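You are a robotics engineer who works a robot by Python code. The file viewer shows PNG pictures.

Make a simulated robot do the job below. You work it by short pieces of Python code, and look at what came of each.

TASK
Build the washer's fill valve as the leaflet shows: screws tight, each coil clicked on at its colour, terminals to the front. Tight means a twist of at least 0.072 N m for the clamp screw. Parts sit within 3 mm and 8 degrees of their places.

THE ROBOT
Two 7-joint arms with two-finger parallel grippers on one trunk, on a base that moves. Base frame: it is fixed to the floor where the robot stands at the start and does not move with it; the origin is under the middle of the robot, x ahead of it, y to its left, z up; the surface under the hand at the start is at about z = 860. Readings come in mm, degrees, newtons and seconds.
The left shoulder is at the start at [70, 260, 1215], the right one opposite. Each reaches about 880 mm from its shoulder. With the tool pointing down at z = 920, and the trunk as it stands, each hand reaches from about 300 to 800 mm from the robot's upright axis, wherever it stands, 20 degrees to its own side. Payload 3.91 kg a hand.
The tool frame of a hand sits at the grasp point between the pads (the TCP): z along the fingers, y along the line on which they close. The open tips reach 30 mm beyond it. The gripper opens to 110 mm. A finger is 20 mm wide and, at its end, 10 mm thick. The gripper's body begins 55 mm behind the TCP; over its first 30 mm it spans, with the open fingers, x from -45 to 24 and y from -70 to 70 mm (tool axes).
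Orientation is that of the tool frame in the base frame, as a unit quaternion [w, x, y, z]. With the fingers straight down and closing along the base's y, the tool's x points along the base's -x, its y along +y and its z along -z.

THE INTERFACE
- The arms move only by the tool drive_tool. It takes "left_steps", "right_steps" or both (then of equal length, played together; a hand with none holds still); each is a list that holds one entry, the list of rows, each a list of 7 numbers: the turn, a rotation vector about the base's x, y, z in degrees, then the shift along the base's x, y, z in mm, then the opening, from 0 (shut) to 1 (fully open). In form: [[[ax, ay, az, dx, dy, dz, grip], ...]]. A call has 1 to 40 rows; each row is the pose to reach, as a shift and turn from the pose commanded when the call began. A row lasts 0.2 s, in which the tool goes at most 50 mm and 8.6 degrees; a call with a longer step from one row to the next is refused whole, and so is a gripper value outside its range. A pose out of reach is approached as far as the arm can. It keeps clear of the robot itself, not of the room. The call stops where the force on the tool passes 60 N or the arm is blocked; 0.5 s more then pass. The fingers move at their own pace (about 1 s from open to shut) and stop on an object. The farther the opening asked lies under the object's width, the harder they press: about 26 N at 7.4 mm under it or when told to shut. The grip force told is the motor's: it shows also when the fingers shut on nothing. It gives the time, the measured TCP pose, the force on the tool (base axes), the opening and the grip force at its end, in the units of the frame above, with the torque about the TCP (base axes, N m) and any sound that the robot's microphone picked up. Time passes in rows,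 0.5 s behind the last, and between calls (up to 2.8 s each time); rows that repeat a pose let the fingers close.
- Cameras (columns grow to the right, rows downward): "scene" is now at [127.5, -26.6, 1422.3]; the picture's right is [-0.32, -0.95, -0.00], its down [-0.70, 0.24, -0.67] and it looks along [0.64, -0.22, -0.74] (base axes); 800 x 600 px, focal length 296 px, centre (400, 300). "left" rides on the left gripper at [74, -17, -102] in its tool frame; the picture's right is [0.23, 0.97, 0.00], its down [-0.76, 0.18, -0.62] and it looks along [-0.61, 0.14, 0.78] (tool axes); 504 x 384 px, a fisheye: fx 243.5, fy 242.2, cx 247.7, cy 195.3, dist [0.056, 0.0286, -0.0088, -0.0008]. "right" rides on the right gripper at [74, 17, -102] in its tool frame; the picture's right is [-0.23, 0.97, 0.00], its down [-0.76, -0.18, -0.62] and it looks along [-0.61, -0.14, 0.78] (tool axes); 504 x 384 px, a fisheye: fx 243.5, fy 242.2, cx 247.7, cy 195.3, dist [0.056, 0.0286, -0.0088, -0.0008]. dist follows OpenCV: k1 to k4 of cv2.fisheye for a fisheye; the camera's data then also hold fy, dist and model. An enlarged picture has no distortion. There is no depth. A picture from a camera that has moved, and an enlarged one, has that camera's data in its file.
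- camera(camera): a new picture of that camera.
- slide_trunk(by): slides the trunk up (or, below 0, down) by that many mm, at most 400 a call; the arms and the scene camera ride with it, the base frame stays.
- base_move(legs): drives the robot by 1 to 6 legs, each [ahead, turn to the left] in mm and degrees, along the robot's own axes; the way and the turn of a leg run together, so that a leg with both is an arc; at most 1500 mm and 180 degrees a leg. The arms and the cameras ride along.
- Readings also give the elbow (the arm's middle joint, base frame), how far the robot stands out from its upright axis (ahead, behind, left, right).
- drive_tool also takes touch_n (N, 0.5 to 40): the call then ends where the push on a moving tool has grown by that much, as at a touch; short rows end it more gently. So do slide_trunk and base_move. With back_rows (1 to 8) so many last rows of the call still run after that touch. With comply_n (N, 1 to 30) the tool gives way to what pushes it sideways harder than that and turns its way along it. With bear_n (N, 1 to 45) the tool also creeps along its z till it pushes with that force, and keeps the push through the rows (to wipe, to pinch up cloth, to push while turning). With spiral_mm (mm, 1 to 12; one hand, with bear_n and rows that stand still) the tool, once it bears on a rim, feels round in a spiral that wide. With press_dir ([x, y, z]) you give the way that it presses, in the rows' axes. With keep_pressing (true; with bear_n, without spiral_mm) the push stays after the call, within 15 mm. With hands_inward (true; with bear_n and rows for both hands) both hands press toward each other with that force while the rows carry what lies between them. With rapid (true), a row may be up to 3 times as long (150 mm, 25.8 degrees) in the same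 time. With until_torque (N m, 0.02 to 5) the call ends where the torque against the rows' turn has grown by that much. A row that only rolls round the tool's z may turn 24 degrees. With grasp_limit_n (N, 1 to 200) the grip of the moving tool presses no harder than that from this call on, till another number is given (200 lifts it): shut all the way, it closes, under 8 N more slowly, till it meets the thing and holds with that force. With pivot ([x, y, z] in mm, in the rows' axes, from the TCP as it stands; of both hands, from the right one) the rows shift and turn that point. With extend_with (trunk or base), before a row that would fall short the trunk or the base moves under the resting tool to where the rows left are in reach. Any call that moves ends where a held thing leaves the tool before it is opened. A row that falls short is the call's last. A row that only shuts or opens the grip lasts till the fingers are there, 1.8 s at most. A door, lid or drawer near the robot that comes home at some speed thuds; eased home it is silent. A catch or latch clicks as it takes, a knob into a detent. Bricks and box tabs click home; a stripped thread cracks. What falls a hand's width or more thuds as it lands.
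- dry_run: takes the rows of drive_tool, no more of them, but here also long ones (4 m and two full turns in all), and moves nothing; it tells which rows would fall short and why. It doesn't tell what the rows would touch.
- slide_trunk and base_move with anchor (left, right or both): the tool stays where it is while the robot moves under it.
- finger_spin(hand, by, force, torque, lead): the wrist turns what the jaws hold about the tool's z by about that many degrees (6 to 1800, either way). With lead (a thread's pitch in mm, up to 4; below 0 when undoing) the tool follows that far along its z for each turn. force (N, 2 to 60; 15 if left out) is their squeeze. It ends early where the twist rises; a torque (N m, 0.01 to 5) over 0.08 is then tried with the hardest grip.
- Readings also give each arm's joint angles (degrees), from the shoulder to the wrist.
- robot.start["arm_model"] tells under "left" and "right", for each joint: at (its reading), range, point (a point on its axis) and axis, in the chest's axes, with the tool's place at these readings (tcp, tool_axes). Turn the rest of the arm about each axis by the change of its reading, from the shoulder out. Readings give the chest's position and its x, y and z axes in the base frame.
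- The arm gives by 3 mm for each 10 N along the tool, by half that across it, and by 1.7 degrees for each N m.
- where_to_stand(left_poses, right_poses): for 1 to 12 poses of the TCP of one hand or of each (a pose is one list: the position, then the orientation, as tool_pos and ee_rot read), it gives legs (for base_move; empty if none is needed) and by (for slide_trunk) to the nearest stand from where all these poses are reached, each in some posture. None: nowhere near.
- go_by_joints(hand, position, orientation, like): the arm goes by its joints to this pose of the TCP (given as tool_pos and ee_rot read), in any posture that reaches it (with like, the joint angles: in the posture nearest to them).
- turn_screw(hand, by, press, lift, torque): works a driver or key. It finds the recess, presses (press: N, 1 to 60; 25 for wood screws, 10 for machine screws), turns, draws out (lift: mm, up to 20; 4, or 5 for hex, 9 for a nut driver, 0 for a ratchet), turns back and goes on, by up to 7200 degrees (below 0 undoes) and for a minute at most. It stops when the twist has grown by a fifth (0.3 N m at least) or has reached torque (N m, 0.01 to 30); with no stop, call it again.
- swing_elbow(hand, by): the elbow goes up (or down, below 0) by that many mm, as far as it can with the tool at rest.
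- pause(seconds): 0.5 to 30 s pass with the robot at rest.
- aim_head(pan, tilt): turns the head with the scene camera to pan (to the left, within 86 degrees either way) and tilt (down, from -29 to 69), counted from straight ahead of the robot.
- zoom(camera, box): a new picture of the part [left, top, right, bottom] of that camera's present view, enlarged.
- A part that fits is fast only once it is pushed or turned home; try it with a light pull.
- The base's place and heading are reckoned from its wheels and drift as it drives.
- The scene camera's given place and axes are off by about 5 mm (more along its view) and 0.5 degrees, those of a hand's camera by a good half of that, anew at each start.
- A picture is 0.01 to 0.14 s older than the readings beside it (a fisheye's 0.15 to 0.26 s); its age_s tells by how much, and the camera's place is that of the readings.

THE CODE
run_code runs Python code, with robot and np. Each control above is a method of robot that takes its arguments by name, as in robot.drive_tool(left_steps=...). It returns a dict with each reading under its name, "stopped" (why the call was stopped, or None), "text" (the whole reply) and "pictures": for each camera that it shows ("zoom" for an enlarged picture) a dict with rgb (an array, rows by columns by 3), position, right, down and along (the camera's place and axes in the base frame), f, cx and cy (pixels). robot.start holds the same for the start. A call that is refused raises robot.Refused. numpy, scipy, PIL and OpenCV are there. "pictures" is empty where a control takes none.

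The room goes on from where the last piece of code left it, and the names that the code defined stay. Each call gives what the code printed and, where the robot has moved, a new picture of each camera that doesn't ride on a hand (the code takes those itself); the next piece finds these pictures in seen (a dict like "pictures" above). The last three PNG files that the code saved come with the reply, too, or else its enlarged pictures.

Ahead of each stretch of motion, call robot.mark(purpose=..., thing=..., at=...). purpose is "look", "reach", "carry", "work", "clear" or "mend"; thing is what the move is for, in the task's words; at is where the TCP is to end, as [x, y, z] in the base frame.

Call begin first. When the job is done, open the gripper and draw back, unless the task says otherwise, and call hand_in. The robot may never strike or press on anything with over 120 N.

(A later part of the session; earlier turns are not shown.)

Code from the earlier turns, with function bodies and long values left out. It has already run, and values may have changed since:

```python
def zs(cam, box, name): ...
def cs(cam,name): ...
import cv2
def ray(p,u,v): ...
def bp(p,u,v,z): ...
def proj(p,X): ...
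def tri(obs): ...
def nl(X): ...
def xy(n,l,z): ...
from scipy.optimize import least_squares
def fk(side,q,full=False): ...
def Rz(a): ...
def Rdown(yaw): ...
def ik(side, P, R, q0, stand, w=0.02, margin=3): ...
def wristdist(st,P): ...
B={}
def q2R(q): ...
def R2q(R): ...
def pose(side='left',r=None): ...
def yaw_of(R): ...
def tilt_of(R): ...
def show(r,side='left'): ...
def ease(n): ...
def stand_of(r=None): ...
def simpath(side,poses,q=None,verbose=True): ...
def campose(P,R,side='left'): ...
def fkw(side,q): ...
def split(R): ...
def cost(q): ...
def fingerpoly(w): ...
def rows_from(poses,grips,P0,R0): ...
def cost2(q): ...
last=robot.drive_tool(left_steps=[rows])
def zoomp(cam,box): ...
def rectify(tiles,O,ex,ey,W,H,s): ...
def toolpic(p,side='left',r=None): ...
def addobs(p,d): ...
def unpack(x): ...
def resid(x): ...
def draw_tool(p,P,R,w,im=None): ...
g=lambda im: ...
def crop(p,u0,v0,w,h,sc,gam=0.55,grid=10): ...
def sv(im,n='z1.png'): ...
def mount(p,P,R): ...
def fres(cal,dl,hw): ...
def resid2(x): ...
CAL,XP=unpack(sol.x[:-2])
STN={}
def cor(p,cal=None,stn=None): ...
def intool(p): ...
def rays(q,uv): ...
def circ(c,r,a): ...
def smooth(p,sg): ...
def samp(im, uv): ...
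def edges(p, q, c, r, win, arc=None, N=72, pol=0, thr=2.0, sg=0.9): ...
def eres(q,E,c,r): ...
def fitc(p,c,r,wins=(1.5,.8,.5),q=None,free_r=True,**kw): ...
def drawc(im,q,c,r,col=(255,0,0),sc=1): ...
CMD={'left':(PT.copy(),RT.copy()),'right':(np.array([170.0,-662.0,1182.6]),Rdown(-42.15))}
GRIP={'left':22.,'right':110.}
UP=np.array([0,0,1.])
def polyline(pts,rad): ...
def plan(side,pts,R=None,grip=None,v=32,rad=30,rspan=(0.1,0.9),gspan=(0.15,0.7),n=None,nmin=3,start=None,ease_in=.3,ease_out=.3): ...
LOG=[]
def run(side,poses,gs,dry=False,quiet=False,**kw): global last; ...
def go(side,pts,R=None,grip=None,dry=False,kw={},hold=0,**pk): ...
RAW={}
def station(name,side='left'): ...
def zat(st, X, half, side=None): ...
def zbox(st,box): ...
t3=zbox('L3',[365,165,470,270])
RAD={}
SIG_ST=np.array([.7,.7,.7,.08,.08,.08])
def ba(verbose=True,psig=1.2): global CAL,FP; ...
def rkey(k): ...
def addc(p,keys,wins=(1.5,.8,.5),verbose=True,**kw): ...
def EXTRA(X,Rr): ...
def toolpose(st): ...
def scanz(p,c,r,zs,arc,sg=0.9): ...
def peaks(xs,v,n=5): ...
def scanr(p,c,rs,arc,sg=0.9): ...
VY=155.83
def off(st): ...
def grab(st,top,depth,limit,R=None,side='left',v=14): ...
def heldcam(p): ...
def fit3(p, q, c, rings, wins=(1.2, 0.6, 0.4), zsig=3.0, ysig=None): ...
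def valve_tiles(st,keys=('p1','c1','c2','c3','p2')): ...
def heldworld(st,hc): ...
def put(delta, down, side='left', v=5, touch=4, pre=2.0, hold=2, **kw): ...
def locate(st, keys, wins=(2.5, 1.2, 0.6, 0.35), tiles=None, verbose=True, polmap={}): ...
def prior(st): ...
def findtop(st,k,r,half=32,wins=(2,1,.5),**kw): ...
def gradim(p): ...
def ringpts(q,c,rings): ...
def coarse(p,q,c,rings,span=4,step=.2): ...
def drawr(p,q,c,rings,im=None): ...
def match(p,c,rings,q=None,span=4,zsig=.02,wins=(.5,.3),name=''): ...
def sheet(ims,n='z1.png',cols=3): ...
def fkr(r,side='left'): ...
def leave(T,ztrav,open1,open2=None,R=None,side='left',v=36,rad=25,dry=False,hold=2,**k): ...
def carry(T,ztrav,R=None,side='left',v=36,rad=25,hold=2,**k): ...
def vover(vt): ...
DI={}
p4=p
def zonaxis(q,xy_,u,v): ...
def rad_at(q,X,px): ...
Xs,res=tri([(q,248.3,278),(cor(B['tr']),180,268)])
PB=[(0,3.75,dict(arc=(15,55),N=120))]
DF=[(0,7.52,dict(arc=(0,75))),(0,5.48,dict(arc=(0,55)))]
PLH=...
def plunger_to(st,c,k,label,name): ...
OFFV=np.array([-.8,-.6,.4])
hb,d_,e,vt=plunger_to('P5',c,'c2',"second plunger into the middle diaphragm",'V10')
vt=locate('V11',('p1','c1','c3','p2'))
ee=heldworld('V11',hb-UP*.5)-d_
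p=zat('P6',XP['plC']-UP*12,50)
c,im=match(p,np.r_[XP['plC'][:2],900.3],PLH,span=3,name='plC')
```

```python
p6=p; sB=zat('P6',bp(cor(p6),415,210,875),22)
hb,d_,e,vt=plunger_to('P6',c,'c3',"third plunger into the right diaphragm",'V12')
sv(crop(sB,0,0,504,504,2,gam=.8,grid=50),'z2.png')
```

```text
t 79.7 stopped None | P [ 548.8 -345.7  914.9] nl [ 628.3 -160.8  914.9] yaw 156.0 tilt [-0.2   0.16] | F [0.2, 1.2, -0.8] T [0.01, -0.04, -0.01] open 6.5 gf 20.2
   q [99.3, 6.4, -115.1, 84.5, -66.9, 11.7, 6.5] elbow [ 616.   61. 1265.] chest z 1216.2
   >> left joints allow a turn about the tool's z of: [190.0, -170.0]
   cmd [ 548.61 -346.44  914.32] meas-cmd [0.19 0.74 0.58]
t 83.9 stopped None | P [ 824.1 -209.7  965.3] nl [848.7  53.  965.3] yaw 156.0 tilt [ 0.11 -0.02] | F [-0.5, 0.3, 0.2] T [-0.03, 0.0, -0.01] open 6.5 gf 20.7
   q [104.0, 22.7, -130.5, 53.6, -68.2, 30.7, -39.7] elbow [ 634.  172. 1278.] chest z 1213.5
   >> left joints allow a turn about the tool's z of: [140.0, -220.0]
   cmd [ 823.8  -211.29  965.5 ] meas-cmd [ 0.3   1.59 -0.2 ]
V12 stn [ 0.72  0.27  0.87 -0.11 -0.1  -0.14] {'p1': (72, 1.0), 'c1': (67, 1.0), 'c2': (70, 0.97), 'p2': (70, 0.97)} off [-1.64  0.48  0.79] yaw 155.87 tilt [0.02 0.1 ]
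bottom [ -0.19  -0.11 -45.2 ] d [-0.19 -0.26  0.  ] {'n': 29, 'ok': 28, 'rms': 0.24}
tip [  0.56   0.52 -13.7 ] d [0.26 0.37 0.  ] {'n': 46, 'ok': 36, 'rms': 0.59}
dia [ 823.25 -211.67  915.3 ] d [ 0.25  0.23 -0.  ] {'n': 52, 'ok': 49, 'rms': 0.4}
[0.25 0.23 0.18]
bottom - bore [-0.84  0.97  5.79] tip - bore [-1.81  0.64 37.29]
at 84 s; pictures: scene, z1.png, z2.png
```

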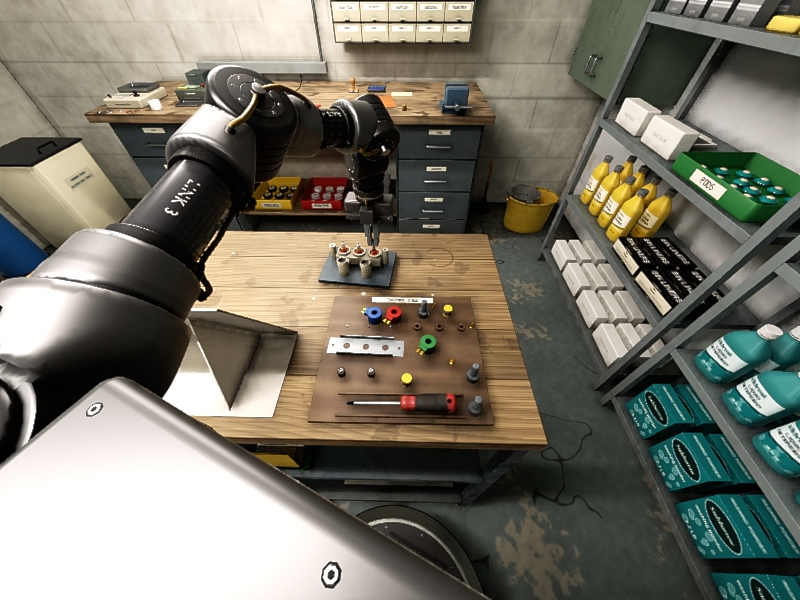

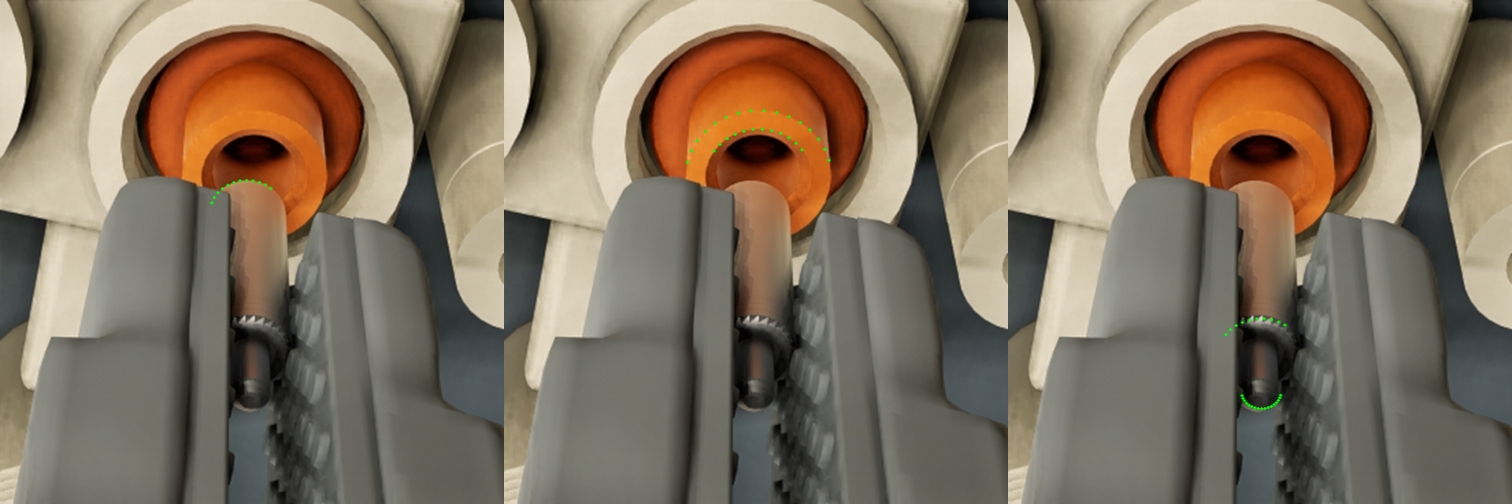

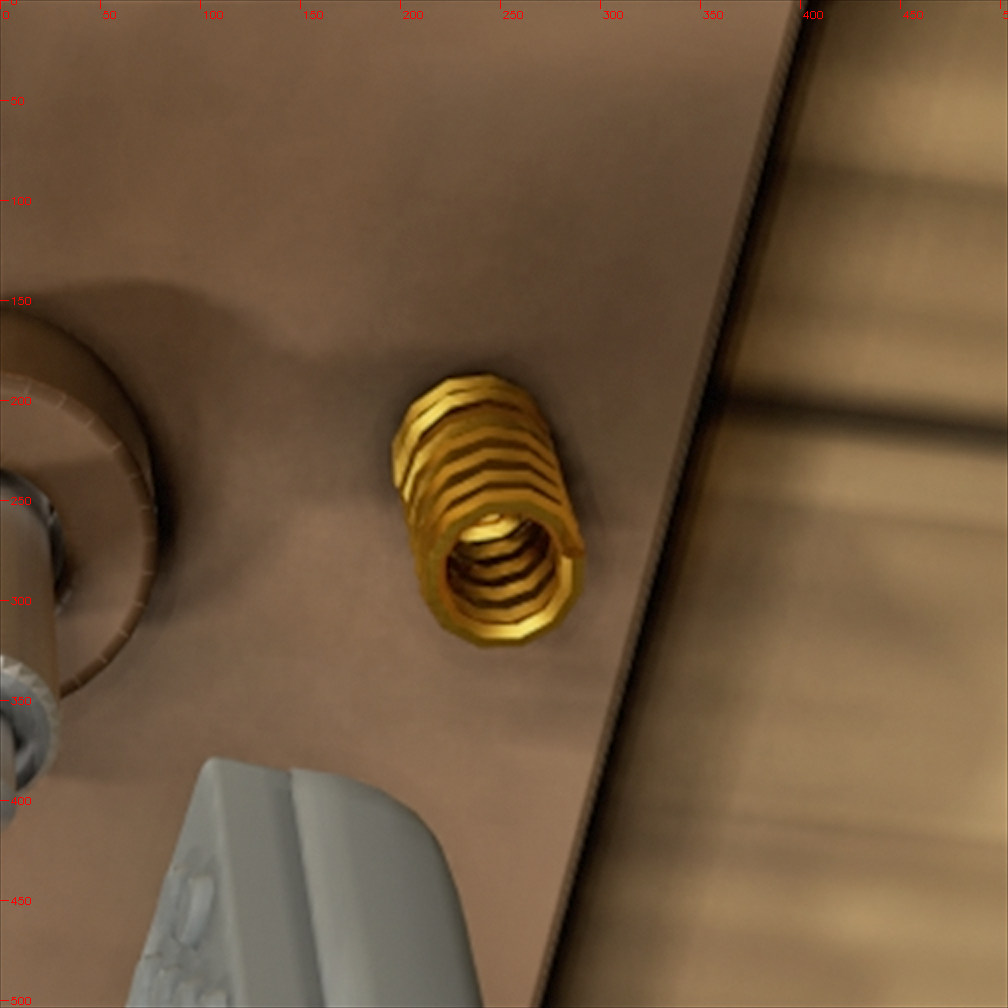

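```python
put([1.1,-.85],e[2]-.5+11.0,v=4.5,pre=3,touch=6)
station('V13'); prior('V13'); vt=locate('V13',('p1','c1','c2','p2'))
ee=heldworld('V13',hb-UP*.5)-d_; print('bottom - bore',ee)
q=cor(sB)
X,res=tri([(q,251.5,286),(cor(B['tr']),616.5,285.5)]); print('sprB top',X,res,'R',rad_at(q,X,41),rad_at(q,X,28.5)); XP['sprB']=X
Xb=bp(q,238,225,868.6); print('bottom',Xb)
zs_=np.arange(862,875,.1); print(peaks(zs_,scanz(sB,X,3.5,zs_,(0,30))))
for k,(pp,u,v) in dict(sprA=(B['tr'],310.5,130),sprC=(B['tr'],457.5,574.5)).items():
    XP[k]=bp(cor(pp),u,v,X[2]); print(k,XP[k],nl(XP[k]))
print('sprA by hand cam',bp(cor(t3),310,128,X[2]))
sheet(vover(vt),cols=2)
```

```text
t 85.5 stopped stopped in row 5 (left hand): the force on the tool changed by as much as was asked; the commanded pose now lies on the row's line, as far along as the tool got | P [ 824.2 -211.1  959.1] nl [849.2  51.7 959.1] yaw 156.0 tilt [ 0.11 -0.02] | F [-0.8, 0.4, -0.3] T [0.02, 0.03, -0.01] open 6.5 gf 21.1
   q [103.1, 22.4, -130.7, 52.6, -67.6, 30.8, -39.9] elbow [ 640.  169. 1276.] chest z 1213.5
   >> left joints allow a turn about the tool's z of: [140.0, -220.0] / stopped in row 5 (left hand): the force on the tool changed by as much as was asked; the commanded pose now lies on the row's line, as far along as the tool got
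   cmd [ 824.2 -211.1  959.1] meas-cmd [0. 0. 0.]
V13 stn [ 0.07 -2.06  0.43 -0.01  0.    0.01] {'p1': (72, 0.99), 'c1': (67, 0.97), 'c2': (69, 0.99), 'p2': (71, 0.96)} off [ 0.67 -1.24 -0.29] yaw 155.90 tilt [ 0.04 -0.07]
bottom - bore [ 1.87 -0.71 -2.19]
sprB top [ 545.62 -370.31  881.45] [0.3382334425427183, 0.3382334425427841] R 3.783355439764503 2.6298934154460567
bottom [ 545.61 -370.86  868.6 ]
[(868.1, 104.0), (869.1, -33.4), (870.0, 46.8), (871.1, -77.8), (872.9, 23.9)]
sprA [ 625.36 -308.1   881.45] [ 689.7  -101.58  881.45]
sprC [ 473.16 -289.49  881.45] [ 539.12 -130.52  881.45]
sprA by hand cam [ 625.05 -309.01  881.45]
at 85 s; pictures: scene, z1.png
```

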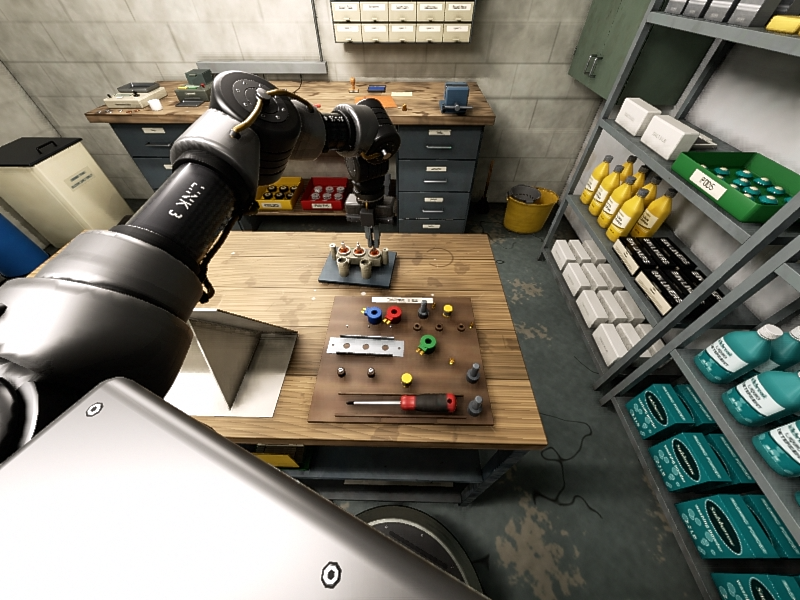

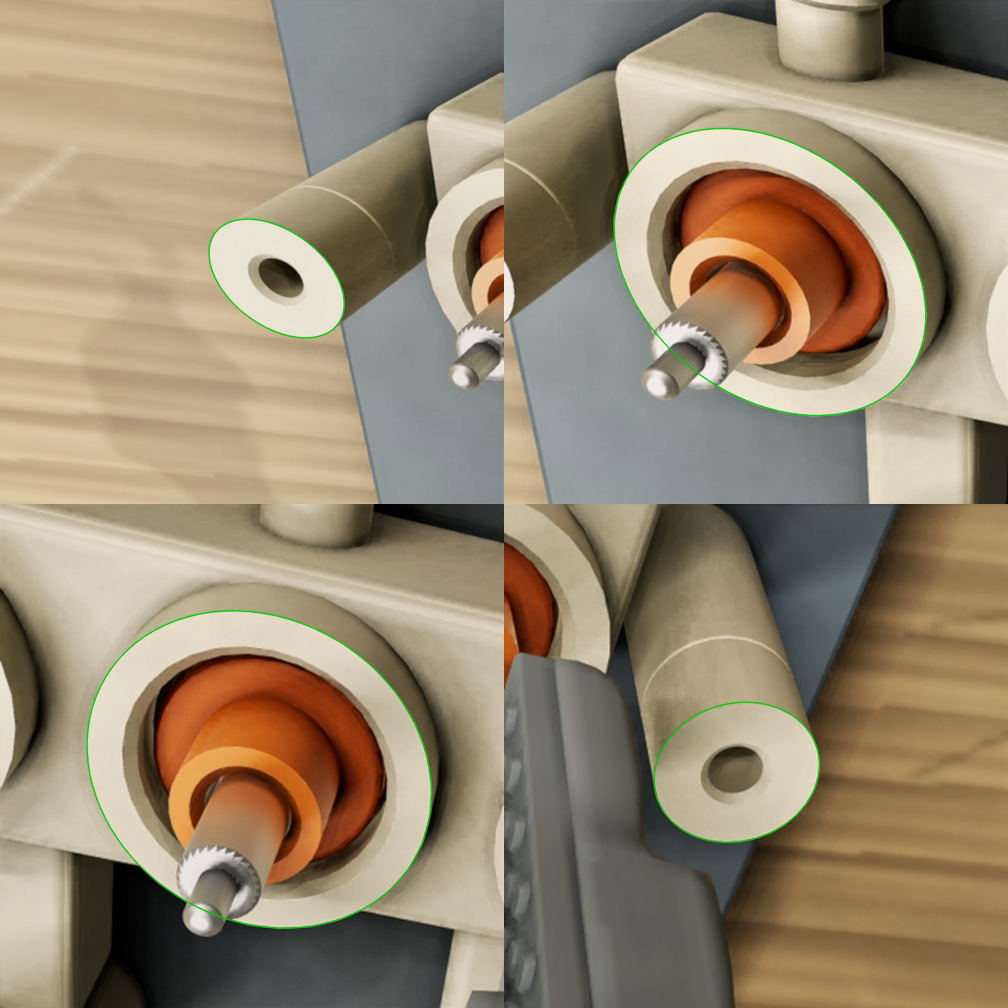

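```python
h=zat('V13',CMD['left'][0]-UP*33,36); q=heldcam(h)
ht2,im3=match(h,np.array([.5,.4,-13.7]),[(-.9,1.7,dict(arc=(180,80))),(-6.9,3.78,dict(arc=(10,45)))],q=q,span=2.5,name='tip')
d2,im2=match(h,np.r_[DI['c3'][:2],915.3],DF[:1],span=1.5,name='dia'); print(d2-XP['c3'])
print('tip-bore',heldworld('V13',ht2)-d2)
p=robot.camera(camera='scene')['pictures']['scene']; p['cam']='scene'; p['st']='S4'; RAW['S4']=p
s=zat('S4',XP['c3']+UP*20,22)
sheet([crop(im2,0,0,504,504,1.5,gam=.8,grid=50),s['rgb']])
```

```text
tip [  0.57   0.53 -13.7 ] d [ 0.07  0.13 -0.  ] {'n': 45, 'ok': 31, 'rms': 0.63}
dia [ 824.35 -212.23  915.3 ] d [ 1.35 -0.34 -0.  ] {'n': 27, 'ok': 24, 'rms': 0.52}
[ 1.62 -1.    7.79]
tip-bore [-0.21 -0.38 29.81]
at 85 s; pictures: z1.png
```

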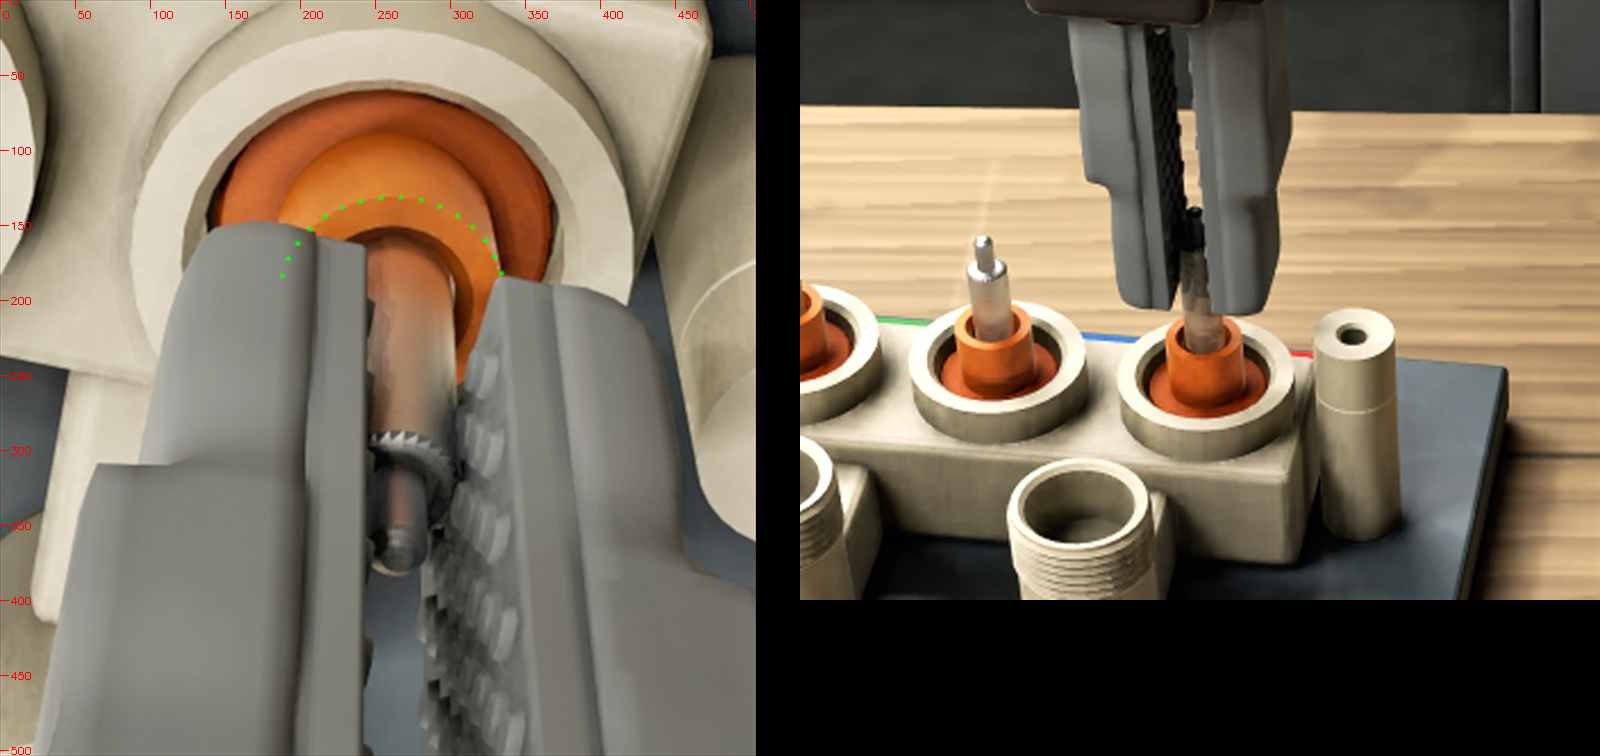

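```python
def run(side,poses,gs,dry=False,quiet=False,**kw):
    global last
    P0,R0=CMD[side]; rows=rows_from(poses,[g/110 for g in gs],P0,R0)
    if dry:
        t=robot.dry_run(**{side+'_steps':[rows]})['text']; print('dry:',t); return t
    last=robot.drive_tool(**{side+'_steps':[rows]},**kw); LOG.append({k:v for k,v in last.items() if k!='pictures'})
    if last['stopped'] is None and not any(k in kw for k in('bear_n','comply_n')): CMD[side]=(poses[-1][0].copy(),poses[-1][1].copy())
    elif any(k in kw for k in('bear_n','comply_n')): CMD[side]=(pose(side)[0],poses[-1][1].copy())
    else:
        Pm=pose(side)[0]; pts=[P0]+[p[0] for p in poses]; best=None
        for i in range(len(poses)):
            a,b=pts[i],pts[i+1]; L2=(b-a)@(b-a); t=np.clip((Pm-a)@(b-a)/L2,0,1) if L2>1e-9 else 0; X=a+t*(b-a)
            if best is None or np.linalg.norm(X-Pm)<best[0]: best=(np.linalg.norm(X-Pm),X,poses[i][1])
        CMD[side]=(best[1],best[2].copy())
    GRIP[side]=gs[-1]
    if not quiet: show(last,side); print('   cmd',CMD[side][0],'meas-cmd',pose(side)[0]-CMD[side][0])
    return last
CMD['left']=(np.array([824.9,-212.14,958.3]),CMD['left'][1])
put([-1.1,.6],8.8,v=3.5,pre=1.5,touch=7)
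station('V14'); prior('V14'); vt=locate('V14',('p1','c1','c2','p2'))
ee=heldworld('V14',hb-UP*.5)-d_; print('bottom - bore',ee)
sv(zat('V14',CMD['left'][0]-UP*30,36)['rgb'])
```

```text
t 87.0 stopped None | P [ 822.5 -211.1  949.9] nl [847.6  51.2 949.9] yaw 155.9 tilt [ 0.11 -0.02] | F [-1.1, -0.9, 0.6] T [-0.03, 0.0, 0.0] open 6.5 gf 20.6
   q [102.4, 22.9, -130.0, 53.6, -67.1, 29.5, -39.2] elbow [ 639.  169. 1270.] chest z 1213.5
   >> left joints allow a turn about the tool's z of: [140.0, -220.0]
   cmd [ 823.8  -211.54  949.5 ] meas-cmd [-1.3   0.44  0.4 ]
V14 stn [ 0.45 -0.68  0.85 -0.03  0.02 -0.04] {'p1': (72, 1.0), 'c1': (67, 0.88), 'c2': (70, 0.94), 'p2': (70, 0.96)} off [-1.98  0.47  1.1 ] yaw 155.89 tilt [ 0.01 -0.03]
bottom - bore [ -1.2   0.6 -10.4]
at 87 s; pictures: scene, z1.png
```

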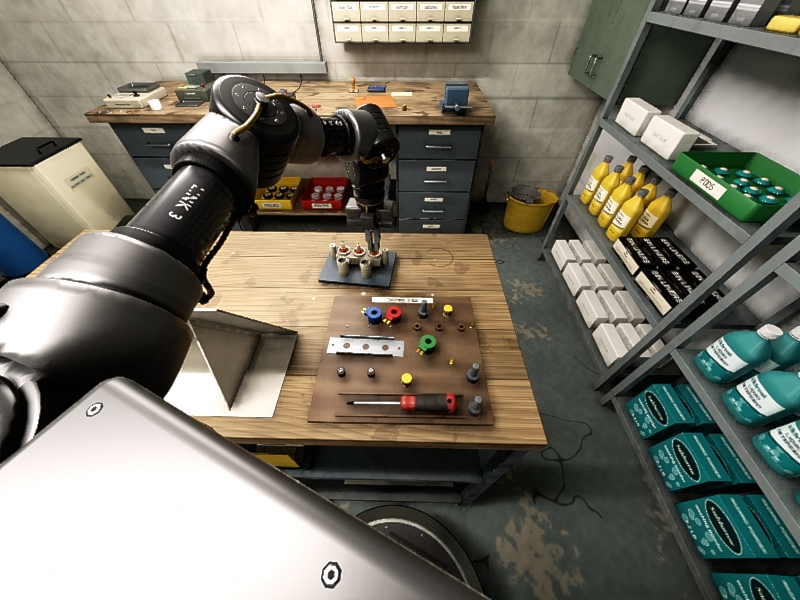

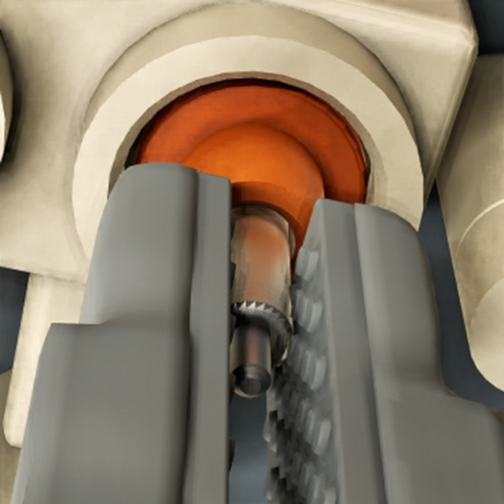

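```python
XP['sprA'][:2]=[625.2,-308.7]
robot.mark(purpose="reach", thing="first spring", at=(XP['sprA']+UP*22).round().tolist())
leave(XP['sprA']+UP*(30+9),995,14.5,15,rad=22)
station('P7'); prior('P7'); p=zat('P7',XP['sprA']-UP*5,30)
SPR=[(0,3.7,{}),(0,2.65,{}),(-12.9,3.65,dict(arc=(0,70)))]
print(match(sB,XP['sprB'],SPR,span=1,name='refB')[0])
c,im=match(p,XP['sprA'],SPR,span=3,name='sprA')
p=robot.camera(camera='scene')['pictures']['scene']; p['cam']='scene'; p['st']='S5'; RAW['S5']=p
s5=zat('S5',[XP['c1']+UP*15,XP['c3']+UP*15],16)
sheet([cv2.resize(im,(600,600)),s5['rgb']])
```

```text
t 90.8 stopped None | P [ 623.8 -307.9  921.9] nl [ 688.2 -101.9  921.9] yaw 156.0 tilt [ 0.11 -0.02] | F [-0.9, -0.3, -0.5] T [-0.03, 0.02, 0.02] open 14.4 gf 0.1
   q [100.9, 14.5, -118.1, 82.9, -65.9, 13.4, -3.3] elbow [ 631.  115. 1271.] chest z 1215.9
   >> left joints allow a turn about the tool's z of: [180.0, -180.0]
   cmd [ 625.2  -308.7   920.45] meas-cmd [-1.4   0.8   1.45]
refB [ 545.3  -370.66  881.45] d [-0.31 -0.35  0.  ] {'n': 141, 'ok': 100, 'rms': 0.67}
[ 545.3  -370.66  881.45]
sprA [ 624.79 -307.98  881.45] d [-0.41  0.72 -0.  ] {'n': 148, 'ok': 77, 'rms': 0.78}
at 91 s; pictures: scene, z1.png
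```

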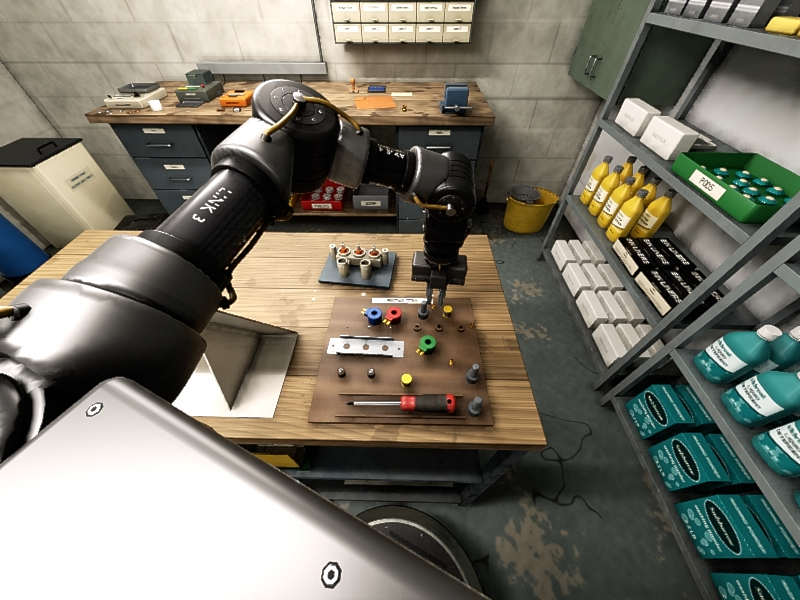

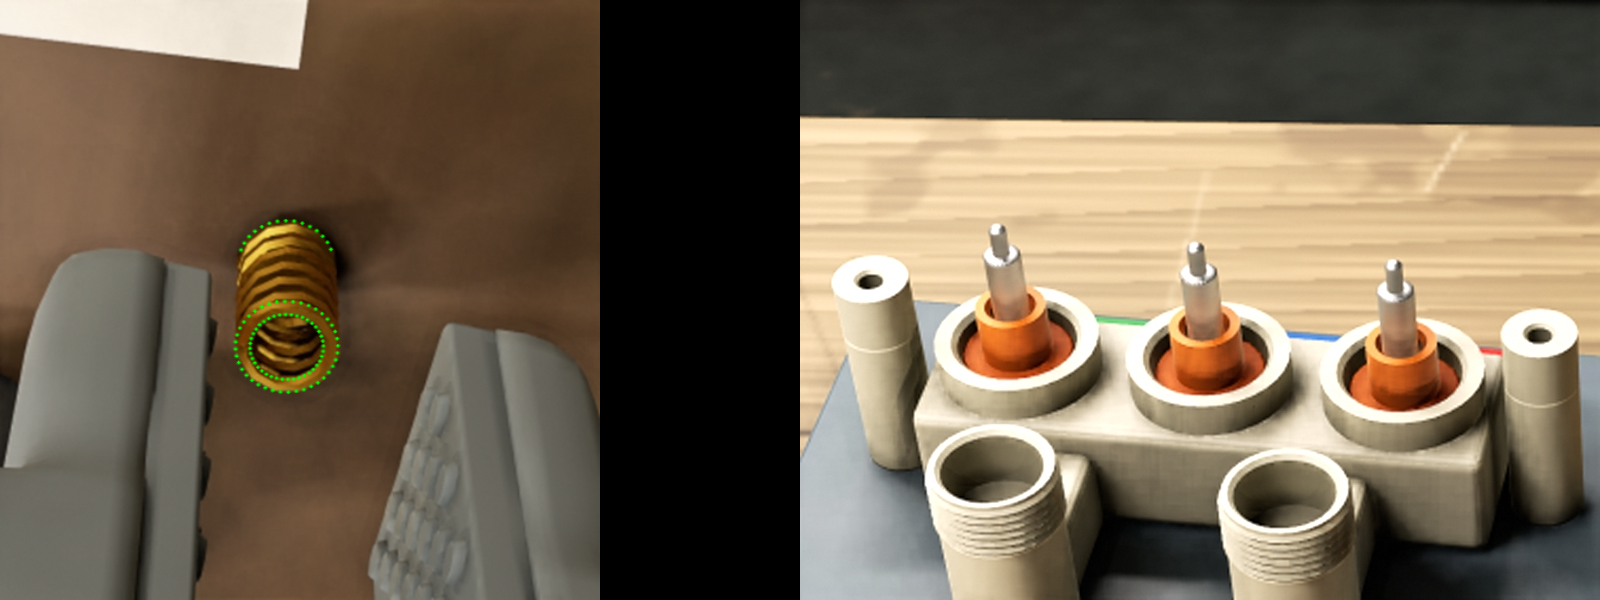

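```python
PT_={}
TIP=[(-.9,1.7,dict(arc=(180,90))),(-6.9,3.78,dict(arc=(0,130)))]
ims=[]
for k in ('c1','c2'):
    PT_[k],im=match(vt[k],np.r_[DI[k][:2],935.9],TIP,span=2,name=k); print(PT_[k]-XP[k]); ims.append(im)
grab('P7',np.r_[c[:2],882.0],8,6,v=12)
assert 5<last['left_opening']<9
station('G7'); g7=zat('G7',CMD['left'][0]-UP*28,24); q=heldcam(g7)
SPH=[(0,3.7,dict(arc=(180,50))),(0,3.7,dict(arc=(10,45))),(0,2.65,{}),(-12.9,3.65,dict(arc=(15,50)))]
hs,im=match(g7,np.array([0,.2,-22.55]),SPH,q=q,span=2,name='held spring'); ims.append(im)
sheet(ims)
```

```text
c1 [ 857.83 -134.77  935.9 ] d [-0.13  0.11  0.  ] {'n': 75, 'ok': 44, 'rms': 0.78}
[ 0.56 -0.13 28.43]
c2 [ 839.68 -173.21  935.9 ] d [-0.73 -0.34 -0.  ] {'n': 74, 'ok': 49, 'rms': 0.68}
[-0.3  -0.27 28.4 ]
t 92.8 stopped None | P [ 625.8 -307.8  905.5] nl [ 690.  -101.2  905.5] yaw 155.9 tilt [ 0.11 -0.02] | F [-0.3, 0.8, 0.3] T [-0.01, 0.03, 0.02] open 6.9 gf 20.3
   q [99.1, 14.4, -118.6, 82.0, -65.0, 12.2, -3.9] elbow [ 631.  115. 1259.] chest z 1215.9
   >> left joints allow a turn about the tool's z of: [180.0, -180.0]
   cmd [ 625.66 -308.29  903.22] meas-cmd [0.14 0.49 2.28]
held spring [ -0.19  -0.05 -22.55] d [-0.19 -0.25 -0.  ] {'n': 98, 'ok': 48, 'rms': 0.8}
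at 93 s; pictures: scene, z1.png
```

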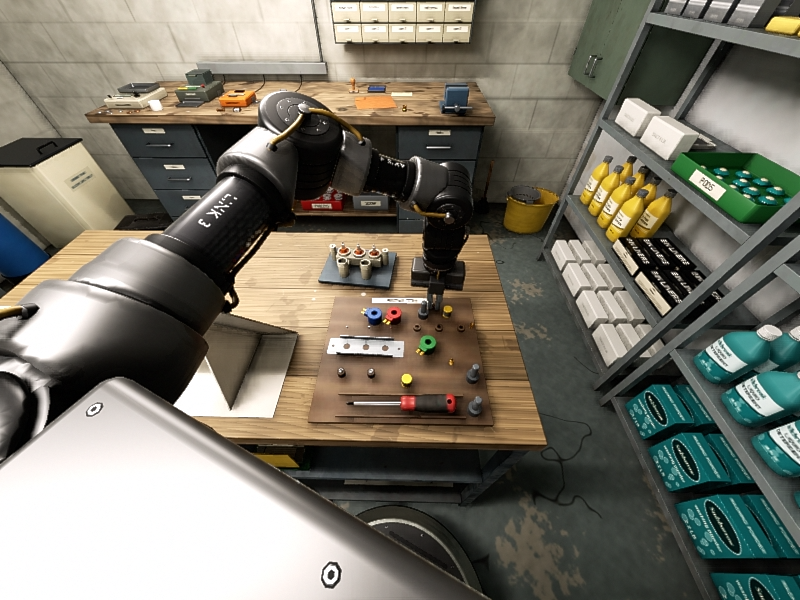

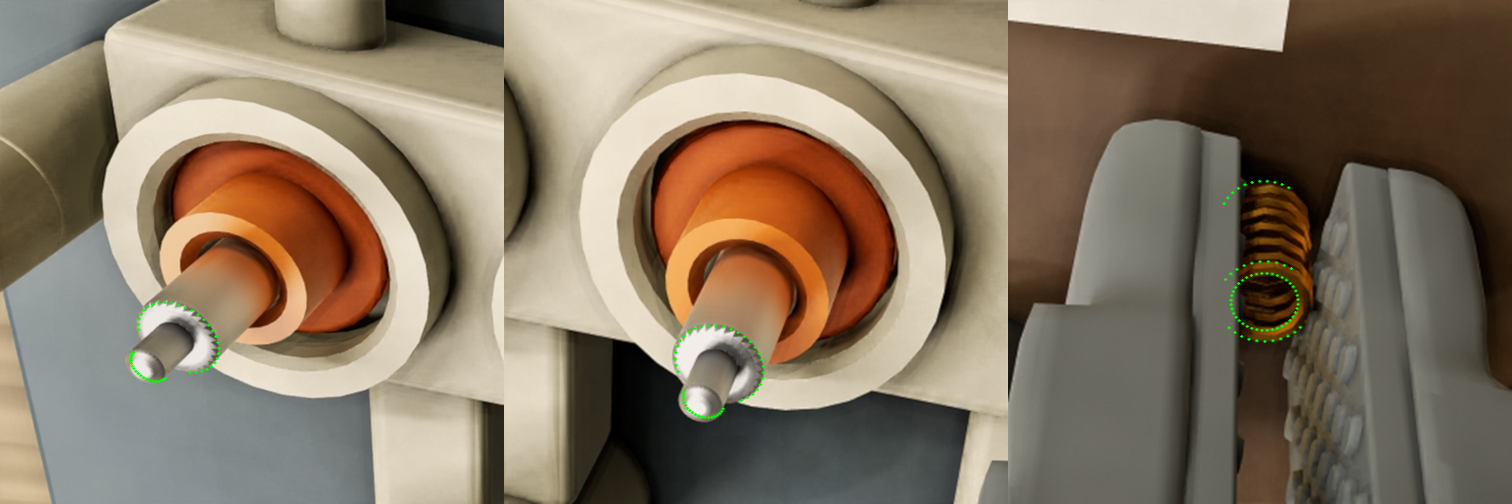

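```python
prior('G7')
for st in ('G7',):
    pf=zat(st,XP['filtA'],30); cf,imf=match(pf,XP['filtA'],[(0,9.69,{})],span=2,zsig=5,name='filt')
    pr=zat(st,XP['red'],30); cr,imr=match(pr,XP['red'],[(0,7.15,{})],span=2,zsig=5,name='red')
    print(toolpose(st)[0])
STN['G7']=STN['G7']*0
tl_=locate('G7',('filtA','red'),tiles={'filtA':pf,'red':pr}); print(toolpose('G7')[0])
sheet([imf,imr])
```

```text
filt [ 594.06 -331.59  889.48] d [-1.19 -0.66 -2.47] {'n': 36, 'ok': 26, 'rms': 0.65}
red [ 619.72 -208.79  895.08] d [ 1.04 -1.41 -0.58] {'n': 52, 'ok': 50, 'rms': 0.26}
[ 625.76 -308.28  904.33]
G7 stn [-2.42  0.39 -0.26 -0.03  0.48 -0.23] {'filtA': (33, 0.64), 'red': (52, 0.96)} off [0.33 0.92 2.66] yaw 156.40 tilt [-0.05 -0.17]
[ 625.99 -307.37  905.88]
at 93 s; pictures: z1.png
```

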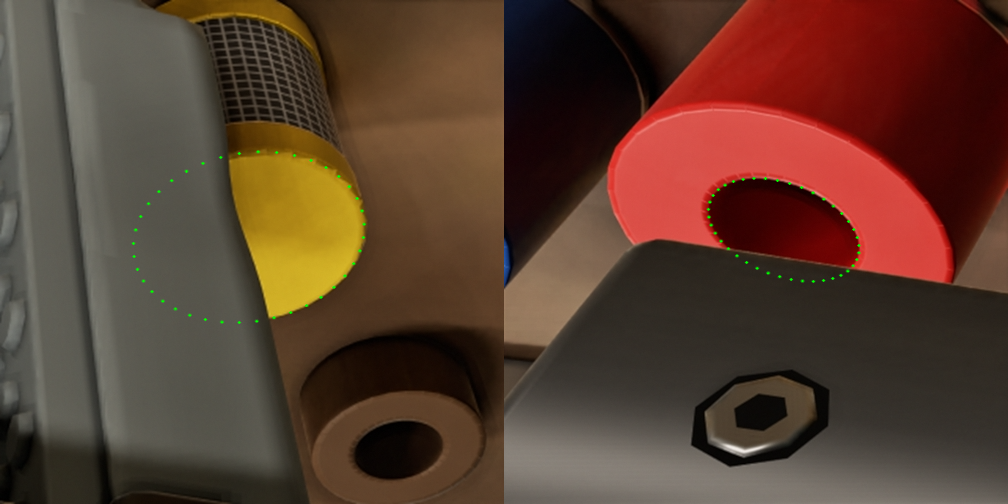

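```python
def scene_st(name):
    p=robot.camera(camera='scene')['pictures']['scene']; p['cam']='scene'; p['st']=name; RAW[name]=p; STN[name]=np.zeros(6)
def locate_scene(name,keys=('p1','p2','i1','i2')):
    scene_st(name); t=zat(name,[XP['p1'],XP['p2'],XP['i1'],XP['c2']+UP*45],9)
    locate_s(name,t,keys); return t
def locate_s(st,t,keys):
    for w in (2.5,1.5,.8):
        Es={k:edges(t,cor(t),XP[k],RAD[rkey(k)],w,pol=-1) for k in keys}
        f=lambda x:np.r_[np.concatenate([eres(cor(t,stn={st:x}),Es[k],XP[k],RAD[rkey(k)]) for k in keys if len(Es[k])]),x/SIG_ST*.6]
        s=least_squares(f,STN[st],loss='cauchy',f_scale=max(.5,w)); STN[st]=s.x
    print(st,STN[st],{k:(len(Es[k]),round(float(np.mean(abs(eres(cor(t),Es[k],XP[k],RAD[rkey(k)]))<.8)),2)) for k in keys if len(Es[k])})
hs,im=match(g7,np.array([0,.2,-23.5]),SPH,q=heldcam(g7),span=2,name='held spring')
robot.mark(purpose="carry", thing="first spring onto the left plunger", at=(PT_['c1']+UP*31).round().tolist())
OFFV=np.array([-.85,-.5,.6])
carry(PT_['c1']+UP*(3.5+36.8)-Rz(VY)@np.r_[hs[:2],0]-OFFV,1003)
station('V15'); prior('V15'); vt=locate('V15',('p1','c2','c3','p2'))
h=zat('V15',CMD['left'][0]-UP*36,26)
hs,im=match(h,hs,SPH,q=heldcam(h),span=1,name='held spring')
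SH=[(-6.9,3.78,dict(arc=(10,60)))]
pt,im=match(h,PT_['c1'],SH,span=1.2,name='plunger'); im=drawr(h,heldcam(h),hs,SPH,im)
e=heldworld('V15',hs-UP*13.3)-pt; print('spring bottom - tip',e)
locate_scene('S6'); s=zat('S6',PT_['c1']+UP*3,11)
im2=drawr(s,cor(s),pt,[(-.9,1.7,{})]); im2=drawr(s,cor(s),heldworld('V15',hs),[(-12.9,3.65,dict(arc=(0,90)))],im2)
sheet([cv2.resize(im,(800,800)),cv2.resize(im2[:,100:700],(800,800))])
```

```text
held spring [  0.41   0.13 -23.5 ] d [ 0.41 -0.07 -0.  ] {'n': 108, 'ok': 49, 'rms': 0.81}
t 96.8 stopped None | P [ 859.4 -134.2  977.8] nl [859.2 135.7 977.8] yaw 155.9 tilt [ 0. -0.] | F [-0.1, 0.7, 0.2] T [-0.01, -0.01, 0.02] open 6.9 gf 20.9
   q [106.0, 31.4, -131.2, 55.4, -69.9, 29.4, -47.7] elbow [ 638.  228. 1289.] chest z 1215.9
   >> left joints allow a turn about the tool's z of: [130.0, -230.0]
   cmd [ 859.1  -134.32  975.6 ] meas-cmd [0.3  0.12 2.2 ]
V15 stn [-0.66 -0.17  0.36  0.05  0.03  0.05] {'p1': (71, 0.99), 'c2': (69, 0.96), 'c3': (71, 0.94), 'p2': (72, 1.0)} off [-0.58 -0.59  1.76] yaw 155.86 tilt [0.05 0.02]
held spring [  1.24   0.92 -23.5 ] d [ 0.83  0.8  -0.  ] {'n': 100, 'ok': 48, 'rms': 0.81}
plunger [ 856.69 -135.95  935.9 ] d [-1.14 -1.18 -0.  ] {'n': 20, 'ok': 9, 'rms': 0.81}
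spring bottom - tip [0.36 0.71 4.65]
S6 [ 0.19  0.15  0.14 -0.01 -0.05 -0.  ] {'p1': (72, 1.0), 'p2': (72, 1.0), 'i1': (69, 0.96), 'i2': (70, 0.84)}
at 97 s; pictures: scene, z1.png
```

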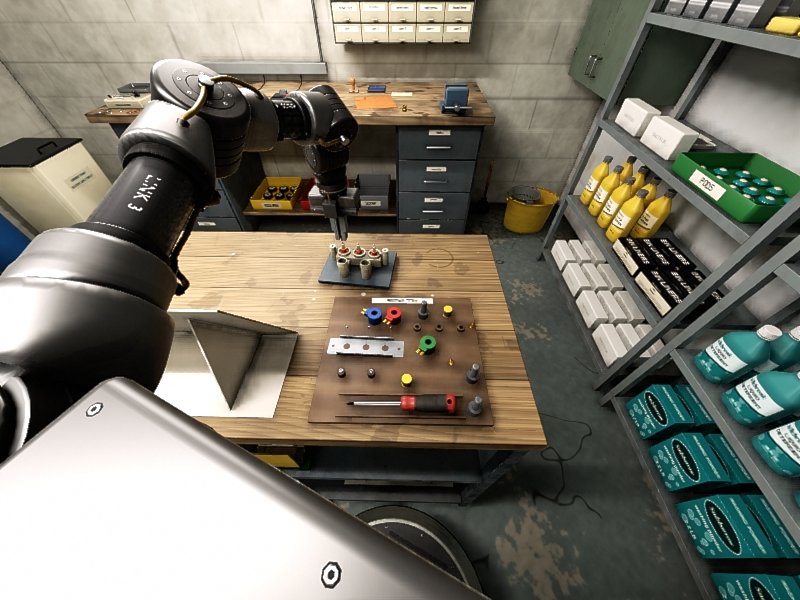

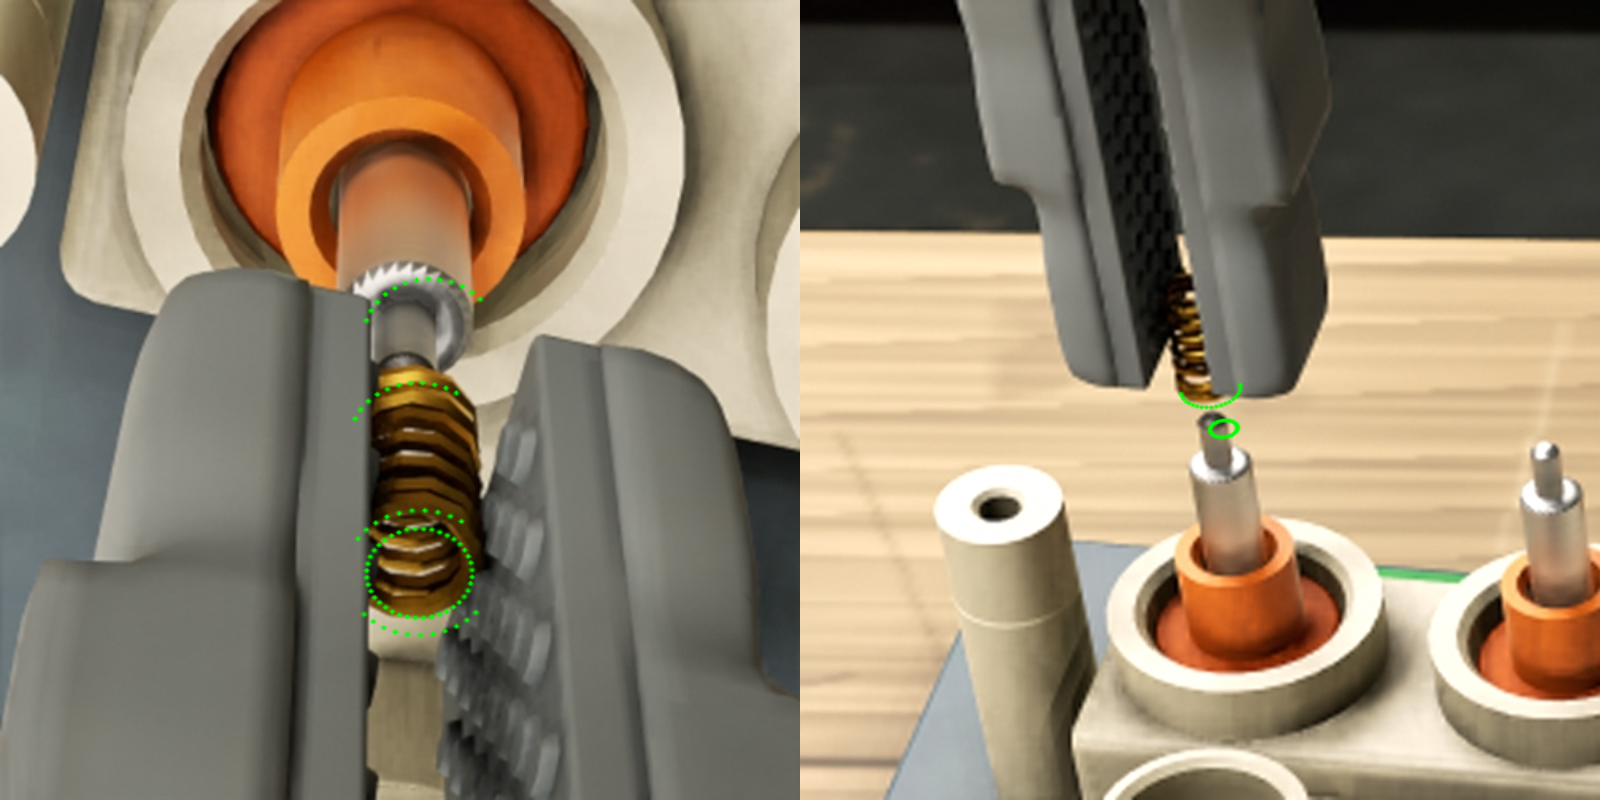

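```python
def sproverlay(st,h,s,hs,pt):
    H=dict(h); S=dict(s)
    im=drawr(h,cor(h),pt,[(-6.9,3.78,dict(arc=(10,70)))]); im=drawr(h,heldcam(h),hs,[(0,3.7,dict(arc=(180,50))),(-12.9,3.65,dict(arc=(15,50)))],im)
    im2=cv2.resize(s['rgb'],None,fx=2,fy=2,interpolation=cv2.INTER_CUBIC); q=cor(s)
    drawc(im2,q,pt-UP*.9,1.7,(255,0,0),2); drawc(im2,q,heldworld(st,hs-UP*12.9),3.65,(0,255,0),2)
    u,v=proj(q,pt)[0]*2; u=int(u); v=int(v)
    sheet([cv2.resize(im,(800,800),interpolation=cv2.INTER_CUBIC),cv2.resize(im2[v-200:v+200,u-200:u+200],(800,800),interpolation=cv2.INTER_CUBIC)])
    e=heldworld(st,hs-UP*13.3)-pt; print('spring bottom - tip',e); return e
hs=np.array([.3,.3,-23.5]); e=sproverlay('V15',h,s,hs,PT_['c1'])
```

```text
spring bottom - tip [ 0.33 -0.28  4.65]
at 97 s; pictures: z1.png
```

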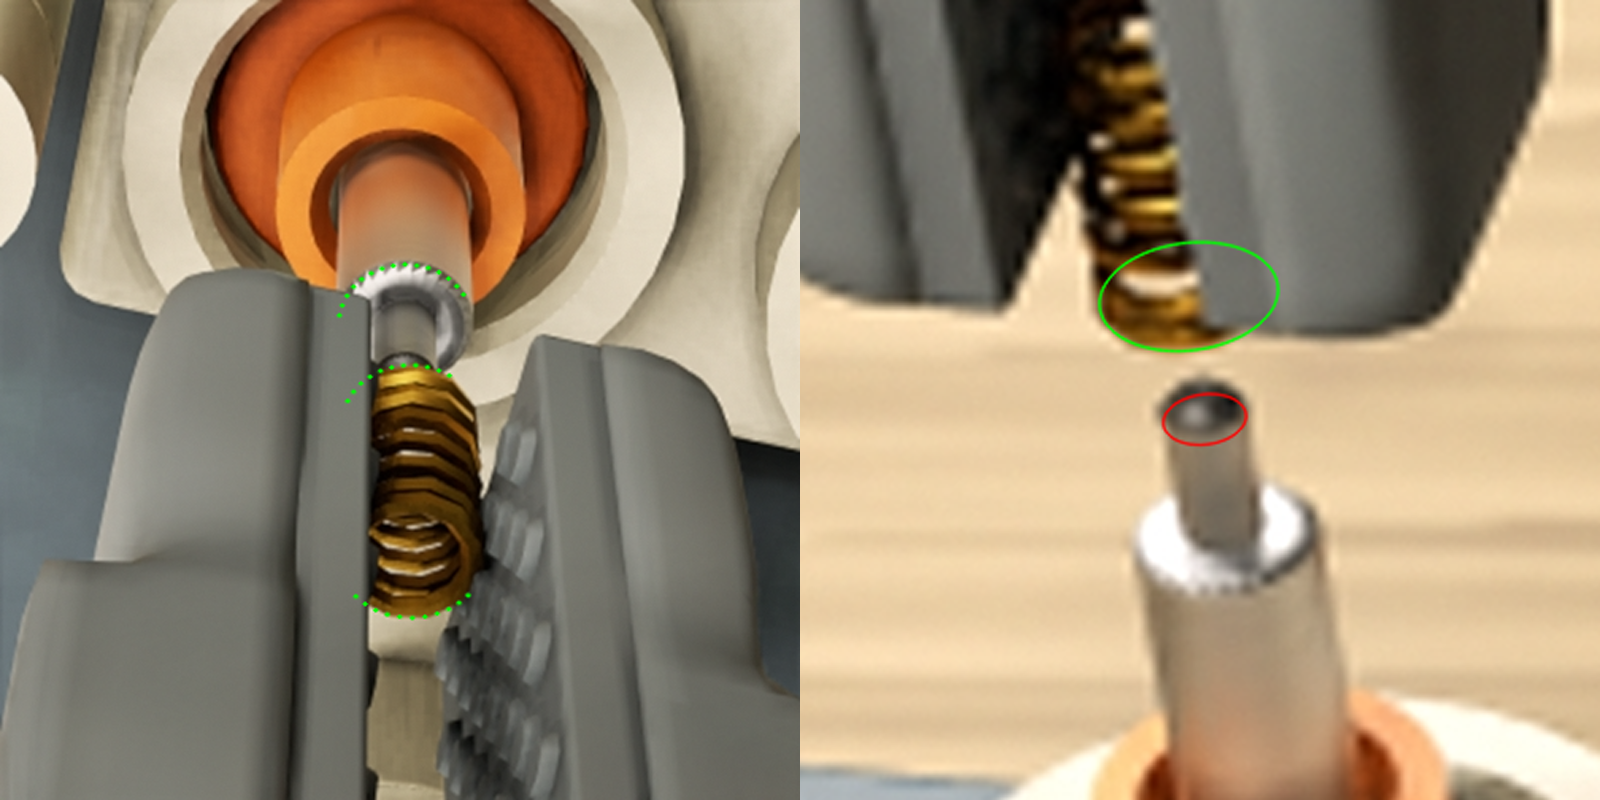

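```python
put([-.2,.2],9.5,v=2.5,pre=2,touch=4)
station('V16'); prior('V16'); vt=locate('V16',('p1','c2','c3','p2'))
h=zat('V16',CMD['left'][0]-UP*36,26); locate_scene('S7'); s=zat('S7',PT_['c1']+UP*3,11)
e=sproverlay('V16',h,s,hs,PT_['c1'])
ims=[]
for k in ('c2','c3'):
    PT_[k],im=match(vt[k],np.r_[XP[k][:2],935.9],TIP,span=1.5,name=k); print(PT_[k]-XP[k]); ims.append(im)
sheet(ims,'z2.png')
```

```text
t 98.8 stopped None | P [ 858.5 -135.6  968.4] nl [858.7 134.1 968.4] yaw 155.9 tilt [ 0.11 -0.02] | F [1.5, 0.5, -0.2] T [-0.01, 0.03, 0.01] open 6.9 gf 20.3
   q [105.0, 31.7, -130.8, 55.8, -69.1, 28.6, -47.2] elbow [ 639.  230. 1284.] chest z 1215.9
   >> left joints allow a turn about the tool's z of: [130.0, -230.0]
   cmd [ 858.9  -134.12  966.1 ] meas-cmd [-0.4  -1.48  2.3 ]
V16 stn [ 0.12  0.8   0.15  0.03 -0.03 -0.1 ] {'p1': (71, 0.99), 'c2': (69, 0.97), 'c3': (69, 0.96), 'p2': (72, 1.0)} off [-0.87 -0.46  1.13] yaw 155.89 tilt [ 0.04 -0.02]
S7 [ 0.25  0.22  0.13 -0.   -0.05  0.  ] {'p1': (72, 1.0), 'p2': (72, 0.99), 'i1': (69, 0.96), 'i2': (70, 0.84)}
spring bottom - tip [-0.17  0.03 -5.47]
c2 [ 839.76 -173.22  935.9 ] d [-0.22 -0.28 -0.  ] {'n': 74, 'ok': 46, 'rms': 0.72}
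[-0.22 -0.28 28.4 ]
c3 [ 821.86 -211.25  935.9 ] d [-0.87 -0.02  0.  ] {'n': 74, 'ok': 44, 'rms': 0.73}
[-0.87 -0.02 28.39]
at 99 s; pictures: scene, z1.png, z2.png
```

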